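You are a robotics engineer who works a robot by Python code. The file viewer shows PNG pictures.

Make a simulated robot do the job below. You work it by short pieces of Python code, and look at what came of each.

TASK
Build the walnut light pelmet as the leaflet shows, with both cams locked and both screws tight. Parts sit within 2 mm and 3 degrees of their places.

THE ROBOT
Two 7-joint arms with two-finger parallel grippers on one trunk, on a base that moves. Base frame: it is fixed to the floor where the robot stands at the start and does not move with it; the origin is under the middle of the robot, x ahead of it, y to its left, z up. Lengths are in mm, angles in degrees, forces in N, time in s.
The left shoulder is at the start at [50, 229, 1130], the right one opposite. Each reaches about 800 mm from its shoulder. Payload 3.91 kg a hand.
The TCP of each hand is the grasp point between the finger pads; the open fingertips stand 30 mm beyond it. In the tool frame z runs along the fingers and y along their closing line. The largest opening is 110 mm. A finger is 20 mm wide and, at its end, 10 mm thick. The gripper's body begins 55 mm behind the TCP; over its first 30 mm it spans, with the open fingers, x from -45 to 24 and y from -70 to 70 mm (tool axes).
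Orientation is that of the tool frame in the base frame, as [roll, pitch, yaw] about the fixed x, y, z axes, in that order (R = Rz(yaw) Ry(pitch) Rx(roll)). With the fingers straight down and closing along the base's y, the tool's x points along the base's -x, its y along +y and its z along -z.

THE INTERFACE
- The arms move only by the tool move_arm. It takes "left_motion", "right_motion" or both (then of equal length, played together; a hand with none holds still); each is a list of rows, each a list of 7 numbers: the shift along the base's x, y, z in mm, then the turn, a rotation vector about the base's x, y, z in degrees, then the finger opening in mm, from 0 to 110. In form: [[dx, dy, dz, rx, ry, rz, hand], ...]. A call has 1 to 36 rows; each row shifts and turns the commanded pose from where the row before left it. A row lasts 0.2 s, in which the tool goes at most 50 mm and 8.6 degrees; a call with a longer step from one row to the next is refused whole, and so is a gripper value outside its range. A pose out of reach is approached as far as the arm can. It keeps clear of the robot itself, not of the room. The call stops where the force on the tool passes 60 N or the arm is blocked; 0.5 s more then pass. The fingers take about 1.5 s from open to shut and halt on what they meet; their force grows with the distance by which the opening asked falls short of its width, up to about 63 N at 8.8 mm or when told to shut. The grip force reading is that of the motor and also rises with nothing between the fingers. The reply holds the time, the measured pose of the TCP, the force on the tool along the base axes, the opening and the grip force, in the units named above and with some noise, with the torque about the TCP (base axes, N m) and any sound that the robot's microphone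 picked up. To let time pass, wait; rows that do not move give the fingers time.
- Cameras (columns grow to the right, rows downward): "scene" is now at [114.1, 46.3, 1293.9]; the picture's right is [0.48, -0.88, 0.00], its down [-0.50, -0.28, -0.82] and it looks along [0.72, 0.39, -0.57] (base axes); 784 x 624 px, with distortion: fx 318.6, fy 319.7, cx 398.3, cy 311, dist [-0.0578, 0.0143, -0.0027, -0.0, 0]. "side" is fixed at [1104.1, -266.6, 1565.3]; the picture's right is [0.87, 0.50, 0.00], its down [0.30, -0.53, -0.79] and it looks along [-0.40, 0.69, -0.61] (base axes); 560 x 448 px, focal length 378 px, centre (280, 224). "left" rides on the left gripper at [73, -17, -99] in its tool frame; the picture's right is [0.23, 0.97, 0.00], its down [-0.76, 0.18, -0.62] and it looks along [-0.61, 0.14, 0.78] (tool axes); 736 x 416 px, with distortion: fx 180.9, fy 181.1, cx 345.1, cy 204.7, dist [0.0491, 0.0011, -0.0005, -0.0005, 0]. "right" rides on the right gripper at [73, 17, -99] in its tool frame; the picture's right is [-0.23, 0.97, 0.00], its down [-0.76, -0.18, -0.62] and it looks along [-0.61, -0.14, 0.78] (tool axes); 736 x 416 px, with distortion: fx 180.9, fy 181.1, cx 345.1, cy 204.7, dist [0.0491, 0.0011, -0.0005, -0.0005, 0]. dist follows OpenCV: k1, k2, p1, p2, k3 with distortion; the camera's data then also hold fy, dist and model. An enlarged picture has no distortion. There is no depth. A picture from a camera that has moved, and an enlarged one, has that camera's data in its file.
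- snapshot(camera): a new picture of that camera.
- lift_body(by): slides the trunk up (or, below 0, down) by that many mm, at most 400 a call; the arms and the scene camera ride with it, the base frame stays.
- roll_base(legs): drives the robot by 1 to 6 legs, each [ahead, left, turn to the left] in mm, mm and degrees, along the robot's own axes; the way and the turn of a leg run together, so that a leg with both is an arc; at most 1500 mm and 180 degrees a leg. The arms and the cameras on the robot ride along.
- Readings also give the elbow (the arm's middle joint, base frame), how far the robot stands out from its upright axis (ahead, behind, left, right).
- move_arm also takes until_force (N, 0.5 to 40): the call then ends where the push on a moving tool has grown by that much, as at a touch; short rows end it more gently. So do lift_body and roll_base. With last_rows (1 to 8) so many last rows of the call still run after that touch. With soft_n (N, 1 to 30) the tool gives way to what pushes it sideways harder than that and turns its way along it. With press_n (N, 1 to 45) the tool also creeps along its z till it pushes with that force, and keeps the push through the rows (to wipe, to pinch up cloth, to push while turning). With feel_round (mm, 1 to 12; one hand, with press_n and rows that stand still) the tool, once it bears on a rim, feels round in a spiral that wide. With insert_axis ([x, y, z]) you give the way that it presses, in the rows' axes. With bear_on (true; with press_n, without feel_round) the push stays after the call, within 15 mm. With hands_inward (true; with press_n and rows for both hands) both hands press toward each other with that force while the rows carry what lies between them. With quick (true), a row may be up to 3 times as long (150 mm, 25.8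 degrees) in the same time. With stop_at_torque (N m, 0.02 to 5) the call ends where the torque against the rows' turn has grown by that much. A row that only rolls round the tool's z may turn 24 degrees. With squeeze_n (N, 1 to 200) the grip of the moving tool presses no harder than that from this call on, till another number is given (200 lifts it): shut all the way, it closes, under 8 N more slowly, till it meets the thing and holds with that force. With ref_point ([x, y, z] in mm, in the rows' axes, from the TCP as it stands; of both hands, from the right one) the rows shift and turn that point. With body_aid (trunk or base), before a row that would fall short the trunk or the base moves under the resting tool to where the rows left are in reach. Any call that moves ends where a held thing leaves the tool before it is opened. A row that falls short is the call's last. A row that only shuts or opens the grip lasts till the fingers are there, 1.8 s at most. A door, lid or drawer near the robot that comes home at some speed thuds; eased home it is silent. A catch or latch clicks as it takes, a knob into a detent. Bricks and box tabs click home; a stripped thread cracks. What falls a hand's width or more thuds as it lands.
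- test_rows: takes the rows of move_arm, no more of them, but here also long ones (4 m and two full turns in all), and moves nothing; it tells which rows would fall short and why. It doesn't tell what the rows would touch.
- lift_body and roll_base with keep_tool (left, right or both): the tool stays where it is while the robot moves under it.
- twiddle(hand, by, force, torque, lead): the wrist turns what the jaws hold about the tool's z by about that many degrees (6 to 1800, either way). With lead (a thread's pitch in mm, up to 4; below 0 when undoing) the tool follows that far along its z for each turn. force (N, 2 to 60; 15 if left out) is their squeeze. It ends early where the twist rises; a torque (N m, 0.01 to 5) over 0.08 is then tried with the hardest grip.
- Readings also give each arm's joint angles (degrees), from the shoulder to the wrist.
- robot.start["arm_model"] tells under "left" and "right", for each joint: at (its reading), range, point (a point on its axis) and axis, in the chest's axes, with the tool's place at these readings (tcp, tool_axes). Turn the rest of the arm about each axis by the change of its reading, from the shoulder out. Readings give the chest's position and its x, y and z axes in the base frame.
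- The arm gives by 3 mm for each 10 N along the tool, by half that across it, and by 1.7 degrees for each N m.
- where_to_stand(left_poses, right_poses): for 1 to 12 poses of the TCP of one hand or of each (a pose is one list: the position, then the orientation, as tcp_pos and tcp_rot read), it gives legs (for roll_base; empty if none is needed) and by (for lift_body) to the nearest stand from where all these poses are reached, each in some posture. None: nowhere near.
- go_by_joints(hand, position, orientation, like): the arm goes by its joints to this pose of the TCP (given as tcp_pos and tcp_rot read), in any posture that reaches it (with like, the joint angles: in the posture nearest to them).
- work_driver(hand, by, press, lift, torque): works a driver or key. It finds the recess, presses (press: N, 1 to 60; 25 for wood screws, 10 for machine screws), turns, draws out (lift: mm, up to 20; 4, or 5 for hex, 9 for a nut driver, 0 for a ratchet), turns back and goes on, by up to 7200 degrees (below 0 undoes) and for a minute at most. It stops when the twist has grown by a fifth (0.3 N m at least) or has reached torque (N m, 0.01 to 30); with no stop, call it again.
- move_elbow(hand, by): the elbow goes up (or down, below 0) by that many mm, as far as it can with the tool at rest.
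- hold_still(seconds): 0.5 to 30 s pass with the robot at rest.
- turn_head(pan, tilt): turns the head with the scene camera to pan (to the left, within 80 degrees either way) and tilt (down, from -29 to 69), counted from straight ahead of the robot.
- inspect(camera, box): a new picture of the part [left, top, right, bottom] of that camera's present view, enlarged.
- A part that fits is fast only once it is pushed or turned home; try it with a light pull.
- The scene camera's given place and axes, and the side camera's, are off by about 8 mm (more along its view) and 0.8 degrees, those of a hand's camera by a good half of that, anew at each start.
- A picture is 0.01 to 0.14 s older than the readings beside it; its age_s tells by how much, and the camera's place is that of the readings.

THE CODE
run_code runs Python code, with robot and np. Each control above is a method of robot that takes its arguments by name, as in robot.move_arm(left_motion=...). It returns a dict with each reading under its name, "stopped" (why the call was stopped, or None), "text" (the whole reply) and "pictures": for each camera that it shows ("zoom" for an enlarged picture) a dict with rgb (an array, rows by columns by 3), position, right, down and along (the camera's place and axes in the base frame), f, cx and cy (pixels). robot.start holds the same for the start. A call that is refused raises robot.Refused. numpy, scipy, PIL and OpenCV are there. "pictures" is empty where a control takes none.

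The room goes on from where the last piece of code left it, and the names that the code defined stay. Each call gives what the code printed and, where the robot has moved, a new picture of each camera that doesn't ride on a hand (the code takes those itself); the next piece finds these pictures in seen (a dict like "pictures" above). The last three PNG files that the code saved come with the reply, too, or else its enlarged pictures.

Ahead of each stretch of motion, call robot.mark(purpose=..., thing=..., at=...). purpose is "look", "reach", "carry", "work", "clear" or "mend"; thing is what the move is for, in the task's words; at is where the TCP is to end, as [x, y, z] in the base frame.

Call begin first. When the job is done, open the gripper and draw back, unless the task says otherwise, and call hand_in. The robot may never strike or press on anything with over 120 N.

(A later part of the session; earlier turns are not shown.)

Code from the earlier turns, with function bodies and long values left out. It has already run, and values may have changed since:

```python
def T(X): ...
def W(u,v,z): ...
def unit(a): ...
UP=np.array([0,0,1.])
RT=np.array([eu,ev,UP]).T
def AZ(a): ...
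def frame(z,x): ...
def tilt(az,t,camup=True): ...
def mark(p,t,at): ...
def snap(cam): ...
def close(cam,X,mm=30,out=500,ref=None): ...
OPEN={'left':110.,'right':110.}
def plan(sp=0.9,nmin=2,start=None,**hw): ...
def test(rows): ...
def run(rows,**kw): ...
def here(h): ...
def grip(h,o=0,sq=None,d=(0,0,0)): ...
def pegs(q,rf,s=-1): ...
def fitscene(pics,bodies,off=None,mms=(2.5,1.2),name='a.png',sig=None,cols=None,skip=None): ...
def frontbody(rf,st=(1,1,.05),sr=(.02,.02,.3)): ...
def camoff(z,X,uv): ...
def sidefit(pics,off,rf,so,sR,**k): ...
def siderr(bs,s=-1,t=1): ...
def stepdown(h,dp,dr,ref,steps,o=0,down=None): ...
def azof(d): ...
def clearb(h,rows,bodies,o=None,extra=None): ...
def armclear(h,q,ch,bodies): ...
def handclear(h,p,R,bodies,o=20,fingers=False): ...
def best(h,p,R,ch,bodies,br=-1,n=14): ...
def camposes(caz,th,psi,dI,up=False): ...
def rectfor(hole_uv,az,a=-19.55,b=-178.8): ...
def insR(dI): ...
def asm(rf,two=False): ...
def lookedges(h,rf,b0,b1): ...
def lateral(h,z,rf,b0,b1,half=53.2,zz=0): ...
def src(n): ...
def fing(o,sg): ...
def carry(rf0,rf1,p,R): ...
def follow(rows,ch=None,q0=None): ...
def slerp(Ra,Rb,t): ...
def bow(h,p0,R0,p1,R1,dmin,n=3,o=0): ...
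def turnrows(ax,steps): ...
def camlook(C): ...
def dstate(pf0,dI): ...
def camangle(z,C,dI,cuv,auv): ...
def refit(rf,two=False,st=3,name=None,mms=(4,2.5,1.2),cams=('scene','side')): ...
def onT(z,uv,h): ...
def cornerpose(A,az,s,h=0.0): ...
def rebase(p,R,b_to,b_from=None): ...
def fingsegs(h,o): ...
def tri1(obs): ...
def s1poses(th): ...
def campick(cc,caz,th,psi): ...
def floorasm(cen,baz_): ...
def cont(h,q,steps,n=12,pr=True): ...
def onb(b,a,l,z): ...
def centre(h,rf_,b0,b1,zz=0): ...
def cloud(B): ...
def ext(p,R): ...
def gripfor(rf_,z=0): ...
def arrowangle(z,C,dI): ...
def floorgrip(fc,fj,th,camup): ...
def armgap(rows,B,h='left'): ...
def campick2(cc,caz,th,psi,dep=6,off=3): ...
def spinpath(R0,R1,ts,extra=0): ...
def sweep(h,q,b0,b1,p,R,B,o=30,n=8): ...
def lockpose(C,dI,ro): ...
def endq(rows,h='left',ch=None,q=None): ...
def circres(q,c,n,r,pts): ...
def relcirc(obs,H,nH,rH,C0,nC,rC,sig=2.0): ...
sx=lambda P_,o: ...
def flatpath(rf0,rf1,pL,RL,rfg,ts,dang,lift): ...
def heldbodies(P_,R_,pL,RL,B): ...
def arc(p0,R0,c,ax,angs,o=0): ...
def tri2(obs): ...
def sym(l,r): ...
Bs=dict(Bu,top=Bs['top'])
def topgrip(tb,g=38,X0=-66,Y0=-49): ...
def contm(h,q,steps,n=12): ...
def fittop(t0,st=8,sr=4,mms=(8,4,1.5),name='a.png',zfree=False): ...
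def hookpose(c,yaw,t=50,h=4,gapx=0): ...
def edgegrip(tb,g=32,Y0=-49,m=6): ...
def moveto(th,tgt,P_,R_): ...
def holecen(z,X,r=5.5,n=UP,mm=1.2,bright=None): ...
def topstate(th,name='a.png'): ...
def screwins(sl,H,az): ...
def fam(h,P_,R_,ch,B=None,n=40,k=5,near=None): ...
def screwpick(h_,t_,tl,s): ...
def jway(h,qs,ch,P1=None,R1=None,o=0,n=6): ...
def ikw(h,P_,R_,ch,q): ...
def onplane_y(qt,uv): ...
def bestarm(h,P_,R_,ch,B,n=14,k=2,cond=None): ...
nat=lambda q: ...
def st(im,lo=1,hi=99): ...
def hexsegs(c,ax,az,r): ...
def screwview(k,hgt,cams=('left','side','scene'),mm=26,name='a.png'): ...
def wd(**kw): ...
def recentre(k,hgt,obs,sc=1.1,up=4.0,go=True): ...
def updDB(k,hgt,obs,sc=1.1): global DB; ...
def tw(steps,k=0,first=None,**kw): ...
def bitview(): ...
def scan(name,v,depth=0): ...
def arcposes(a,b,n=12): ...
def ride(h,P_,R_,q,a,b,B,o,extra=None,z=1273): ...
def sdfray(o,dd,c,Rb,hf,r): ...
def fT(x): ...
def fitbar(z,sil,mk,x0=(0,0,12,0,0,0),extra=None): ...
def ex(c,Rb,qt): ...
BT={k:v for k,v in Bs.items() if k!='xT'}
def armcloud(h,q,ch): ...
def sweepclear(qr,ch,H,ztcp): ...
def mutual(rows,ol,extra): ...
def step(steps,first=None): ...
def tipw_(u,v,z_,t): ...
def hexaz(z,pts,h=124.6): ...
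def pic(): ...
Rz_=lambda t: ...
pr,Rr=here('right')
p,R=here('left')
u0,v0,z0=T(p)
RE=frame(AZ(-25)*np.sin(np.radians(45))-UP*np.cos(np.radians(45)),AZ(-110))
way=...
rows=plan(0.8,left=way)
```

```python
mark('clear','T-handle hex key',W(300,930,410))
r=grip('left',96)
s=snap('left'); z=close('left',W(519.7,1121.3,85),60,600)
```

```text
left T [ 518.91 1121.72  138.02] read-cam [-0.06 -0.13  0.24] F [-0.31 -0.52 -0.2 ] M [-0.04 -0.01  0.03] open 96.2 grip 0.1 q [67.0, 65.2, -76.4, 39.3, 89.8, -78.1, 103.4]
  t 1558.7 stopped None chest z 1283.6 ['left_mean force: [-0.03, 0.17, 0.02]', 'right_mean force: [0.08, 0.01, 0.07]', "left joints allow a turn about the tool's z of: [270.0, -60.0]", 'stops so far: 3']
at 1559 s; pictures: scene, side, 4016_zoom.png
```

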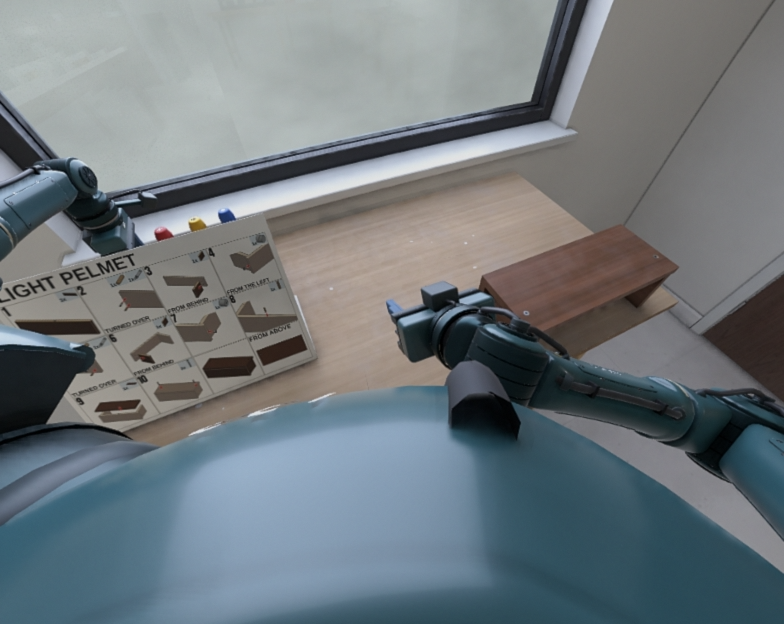

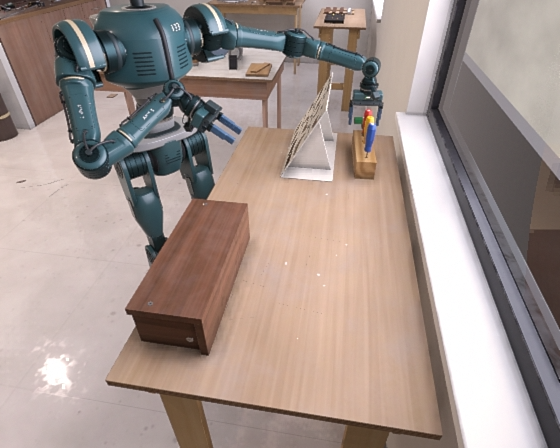

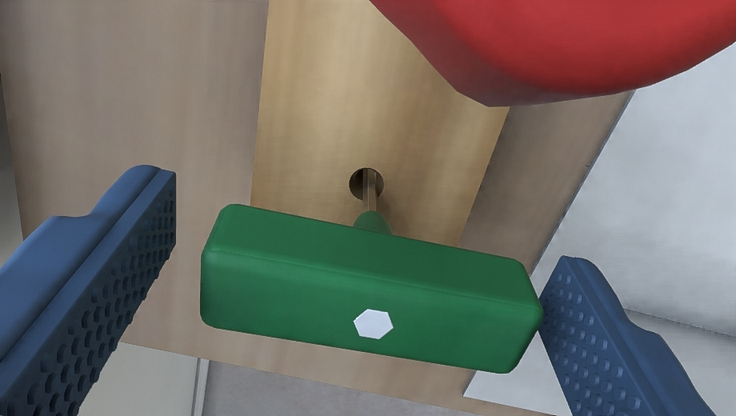

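```python
p,R=here('left'); u0,v0,z0=T(p)
way=[(W(u0,v0,255),R,96),(W(u0-20,v0-5,330),slerp(R,RE,0.1),96),(W(430,1070,385),slerp(R,RE,0.4),96),(W(300,930,410),RE,96)]
rows=plan(0.75,left=way); clearb('left',rows,BT)
r=run(rows)
sl=snap('left'); sr=snap('right')
from PIL import Image
Image.fromarray(np.vstack([sl['rgb'],sr['rgb']]).astype(np.uint8)).save('hands.png')
```

```text
x30 x38 x51 x53 x64 l64 l60 l56 l57 l59 l62 l67 l76 l88 l99 l107 l109
  left T [300.67 930.96 408.92] read-cam [-1.56 -1.06  0.24] F [ 0.65  0.29 -0.2 ] M [-0.01 -0.04  0.03] open 96.2 grip 0.0 q [85.6, 92.6, -57.8, 138.1, 72.7, -84.4, 150.9]
  t 1563.1 stopped None chest z 1273.7 ["left joints allow a turn about the tool's z of: [320.0, -20.0]", 'stops so far: 3']
at 1563 s; pictures: scene, side, hands.png
```

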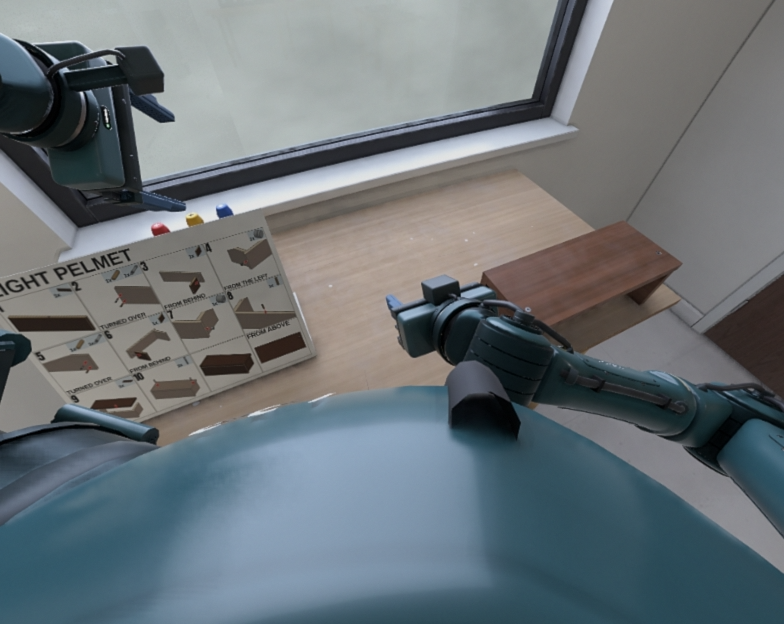

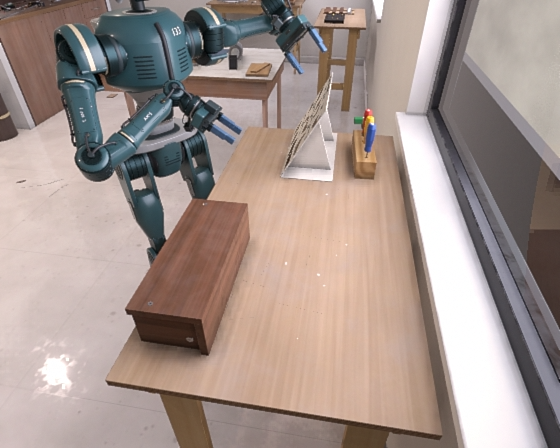

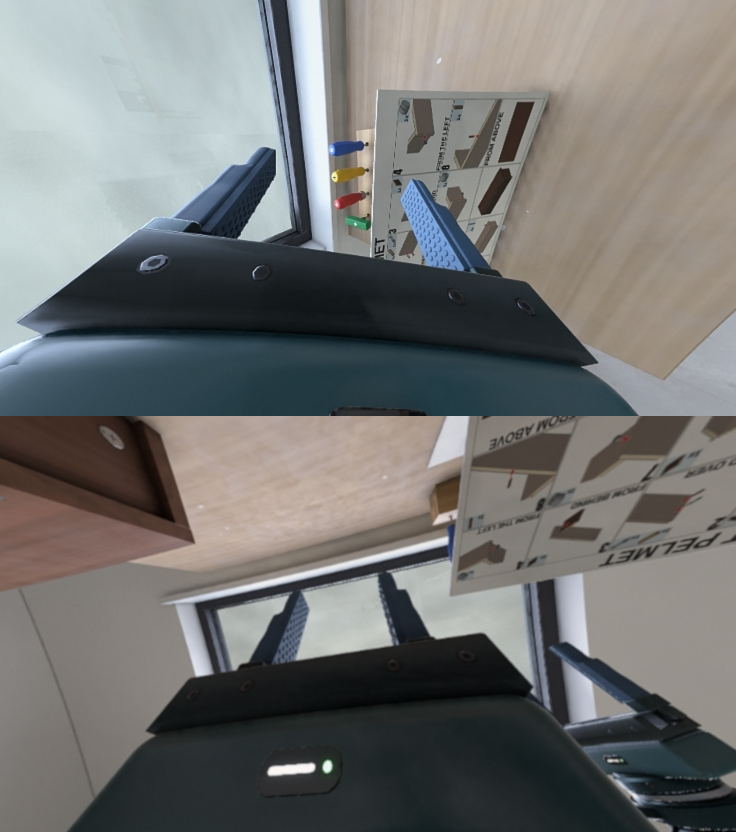

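```python
def zz(cam,box):
    r=robot.inspect(camera=cam,box=box); return r['pictures']['zoom']['rgb']
a=zz('right',[0,0,220,124]); b=zz('right',[80,0,150,45])
c=zz('side',[110,190,270,365]); d=zz('side',[120,285,225,365])
e=zz('scene',[470,210,700,350]); f=zz('scene',[0,205,330,425])
def fit(im,w): 
    I=Image.fromarray(im.astype(np.uint8)); return np.array(I.resize((w,int(I.height*w/I.width)),Image.LANCZOS))
def gam(im,g=0.7): return (255*(im/255.)**g).astype(np.uint8)
Image.fromarray(np.vstack([fit(gam(a),900),fit(gam(b),900)])).save('f1.png')
Image.fromarray(np.vstack([fit(gam(d),800),fit(e,800)])).save('f2.png')
Image.fromarray(fit(f,1200)).save('f3.png')
```

```text
at 1563 s; pictures: f1.png, f2.png, f3.png
```

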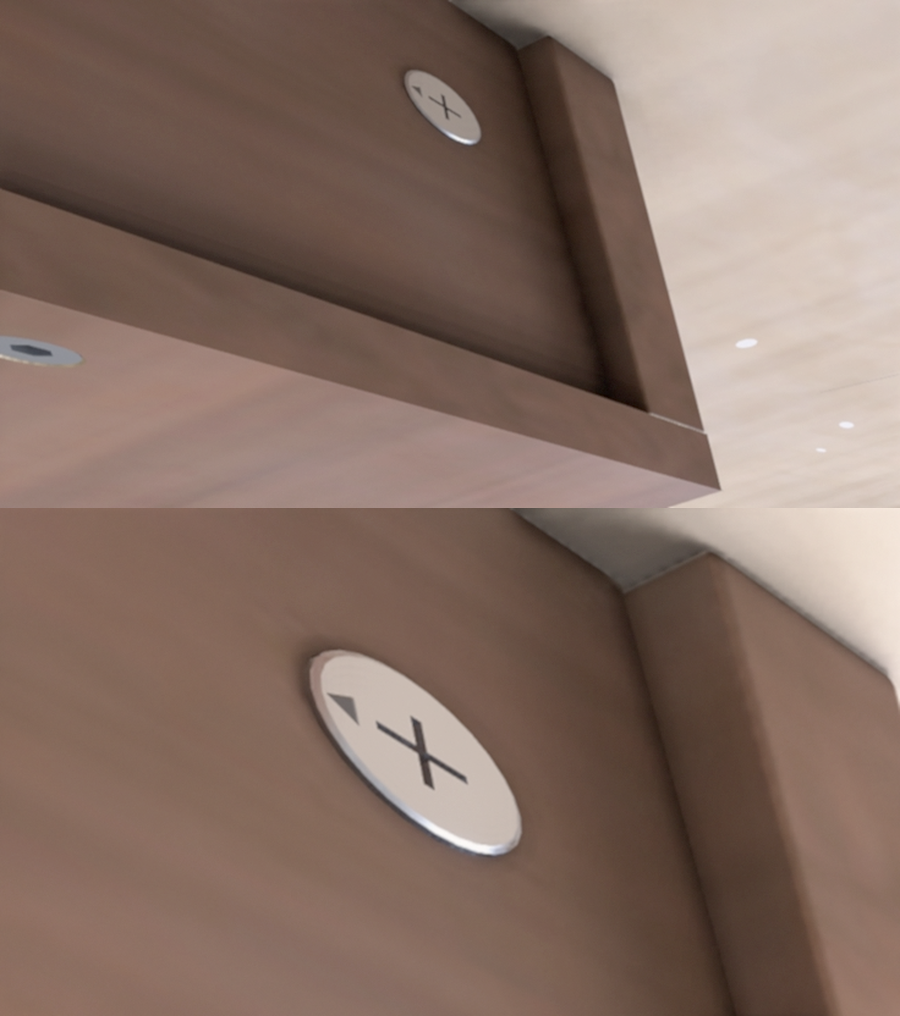

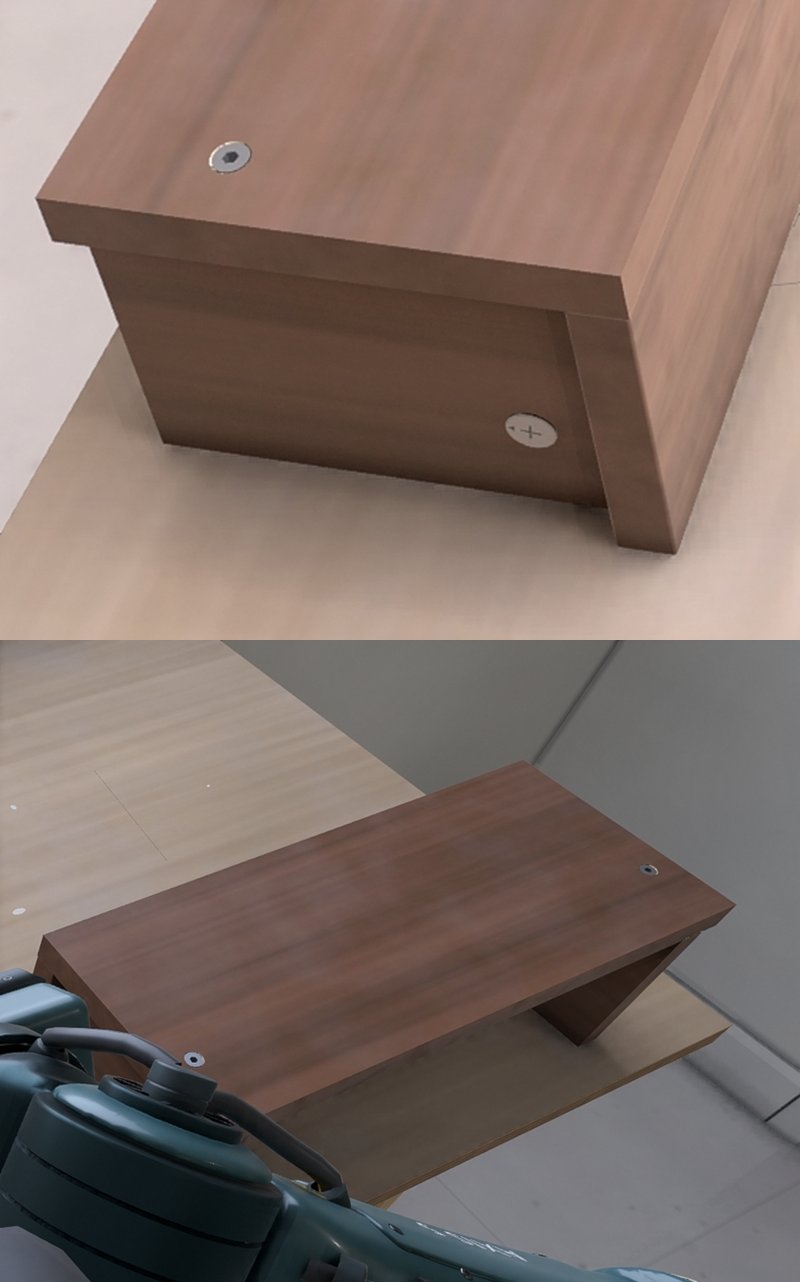

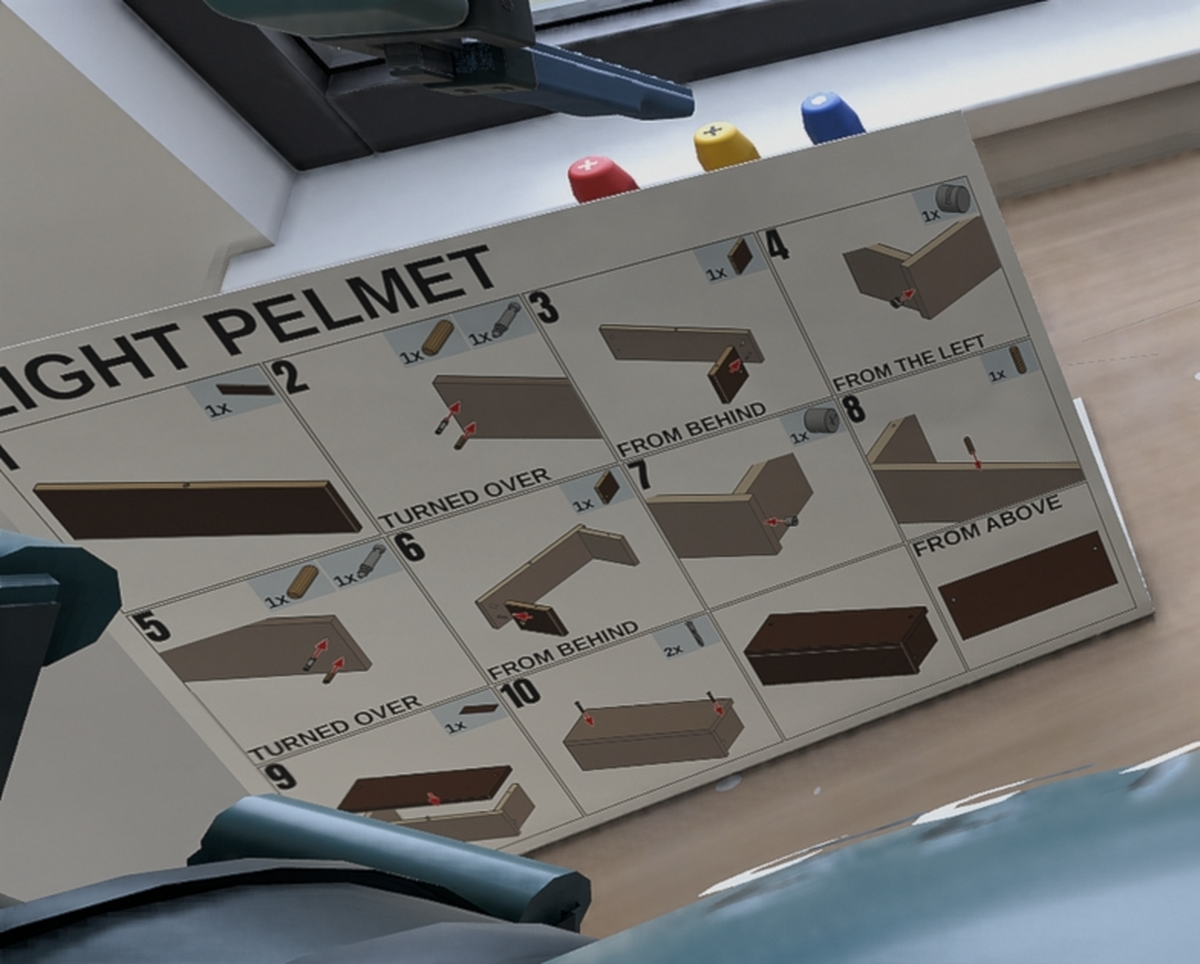

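```python
r=robot.inspect(camera='right',box=[145,90,185,125]); z=r['pictures']['zoom']
Image.fromarray(gam(z['rgb'])).save('f1.png')
X=W(182,487,108); print(np.linalg.norm(X-np.array(z['position'])), z['f'], z['rgb'].shape, 'mm/px', np.linalg.norm(X-np.array(z['position']))/z['f'], RT.T@unit(X-np.array(z['position'])))
r=robot.inspect(camera='side',box=[345,100,390,185]); Image.fromarray(r['pictures']['zoom']['rgb']).save('f2.png')
```

```text
330.1344361477114 2225.7 (416, 736, 3) mm/px 0.1483283623793465 [ 0.63 -0.67 -0.39]
at 1563 s; pictures: f1.png, f2.png
```

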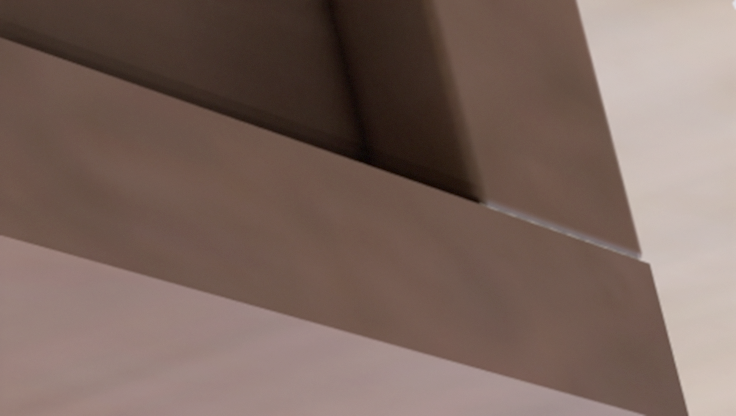

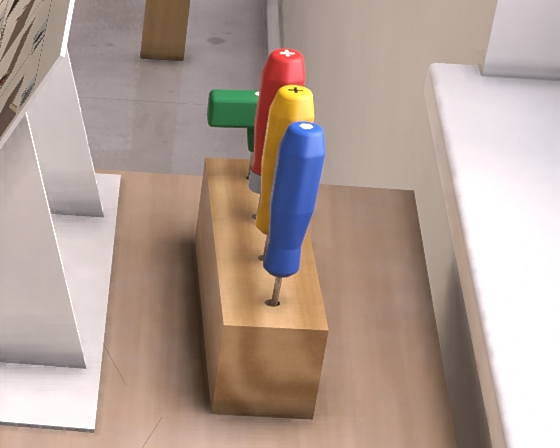

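```python
r1=robot.inspect(camera='side',box=[222,192,262,232])['pictures']['zoom']
r2=robot.inspect(camera='scene',box=[472,262,512,302])['pictures']['zoom']
r3=robot.inspect(camera='side',box=[185,300,225,340])['pictures']['zoom']
X=W(190,487,108)
for z in (r1,r2): print(np.linalg.norm(X-np.array(z['position']))/z['f'], z['rgb'].shape, RT.T@unit(X-np.array(z['position'])))
Image.fromarray(fit(gam(r1['rgb'],0.8),1120)).save('f1.png'); Image.fromarray(fit(gam(r2['rgb'],0.6),1176)).save('f2.png'); Image.fromarray(fit(gam(r3['rgb'],0.8),1120)).save('f3.png')
```

```text
0.25150221116419275 (448, 560, 3) [-0.22  0.79 -0.58]
0.13943553878989426 (630, 784, 3) [ 0.49 -0.51 -0.71]
at 1563 s; pictures: f1.png, f2.png, f3.png
```

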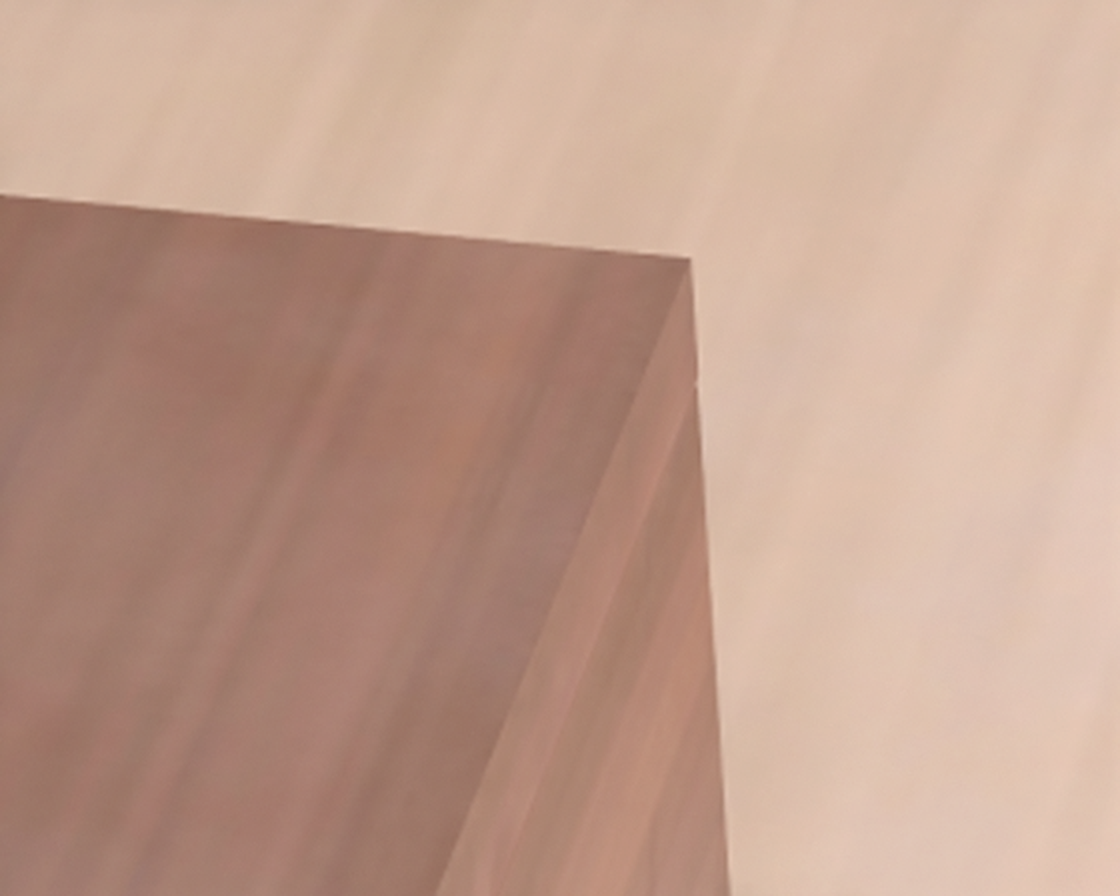

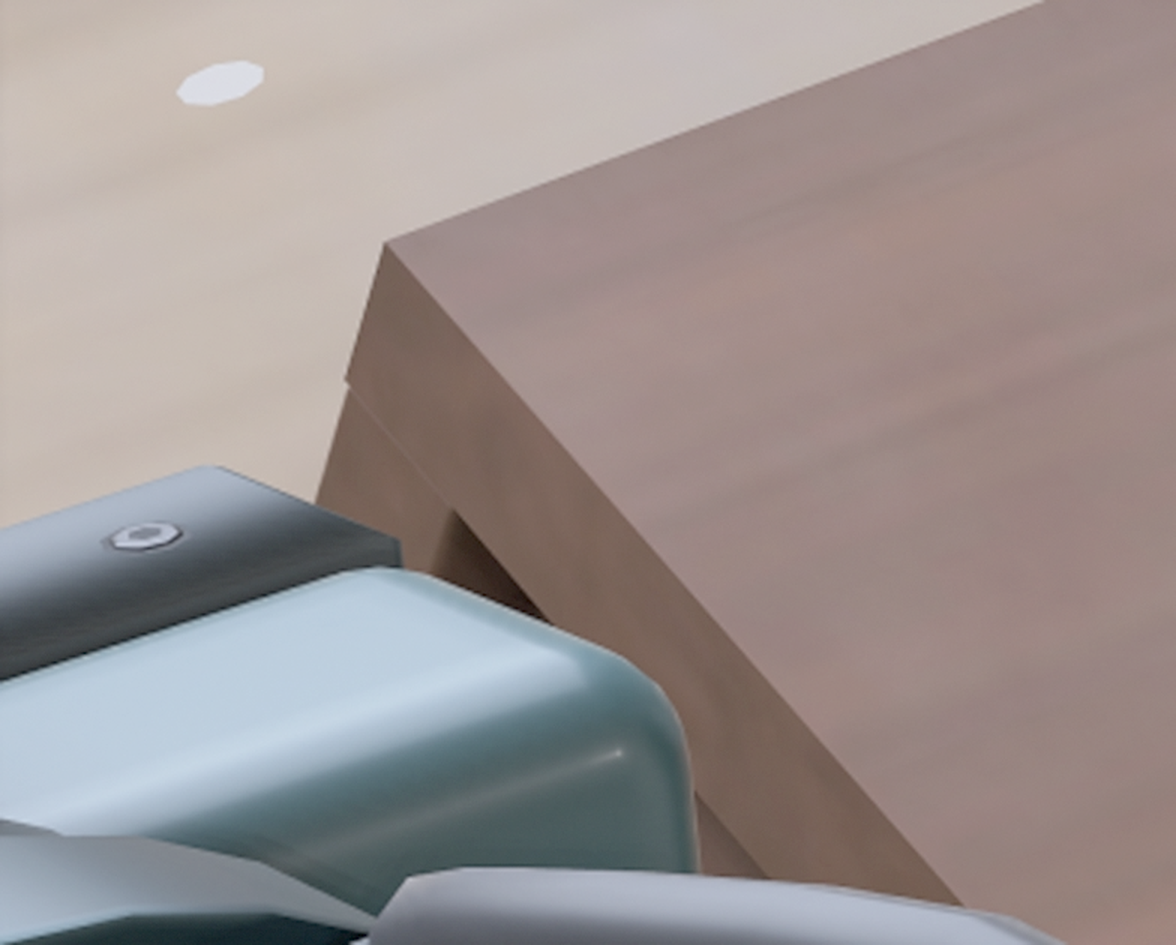

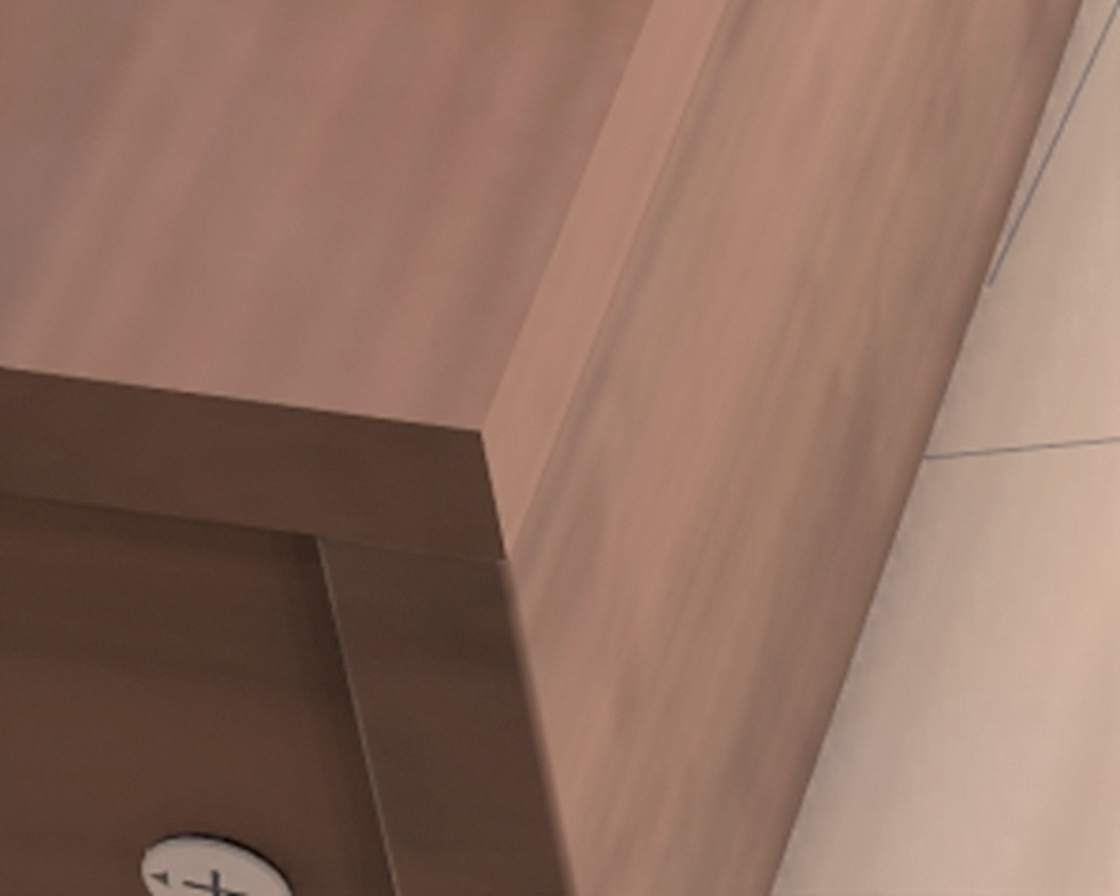

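Request:
hand_in()

```text
Handed in.
```

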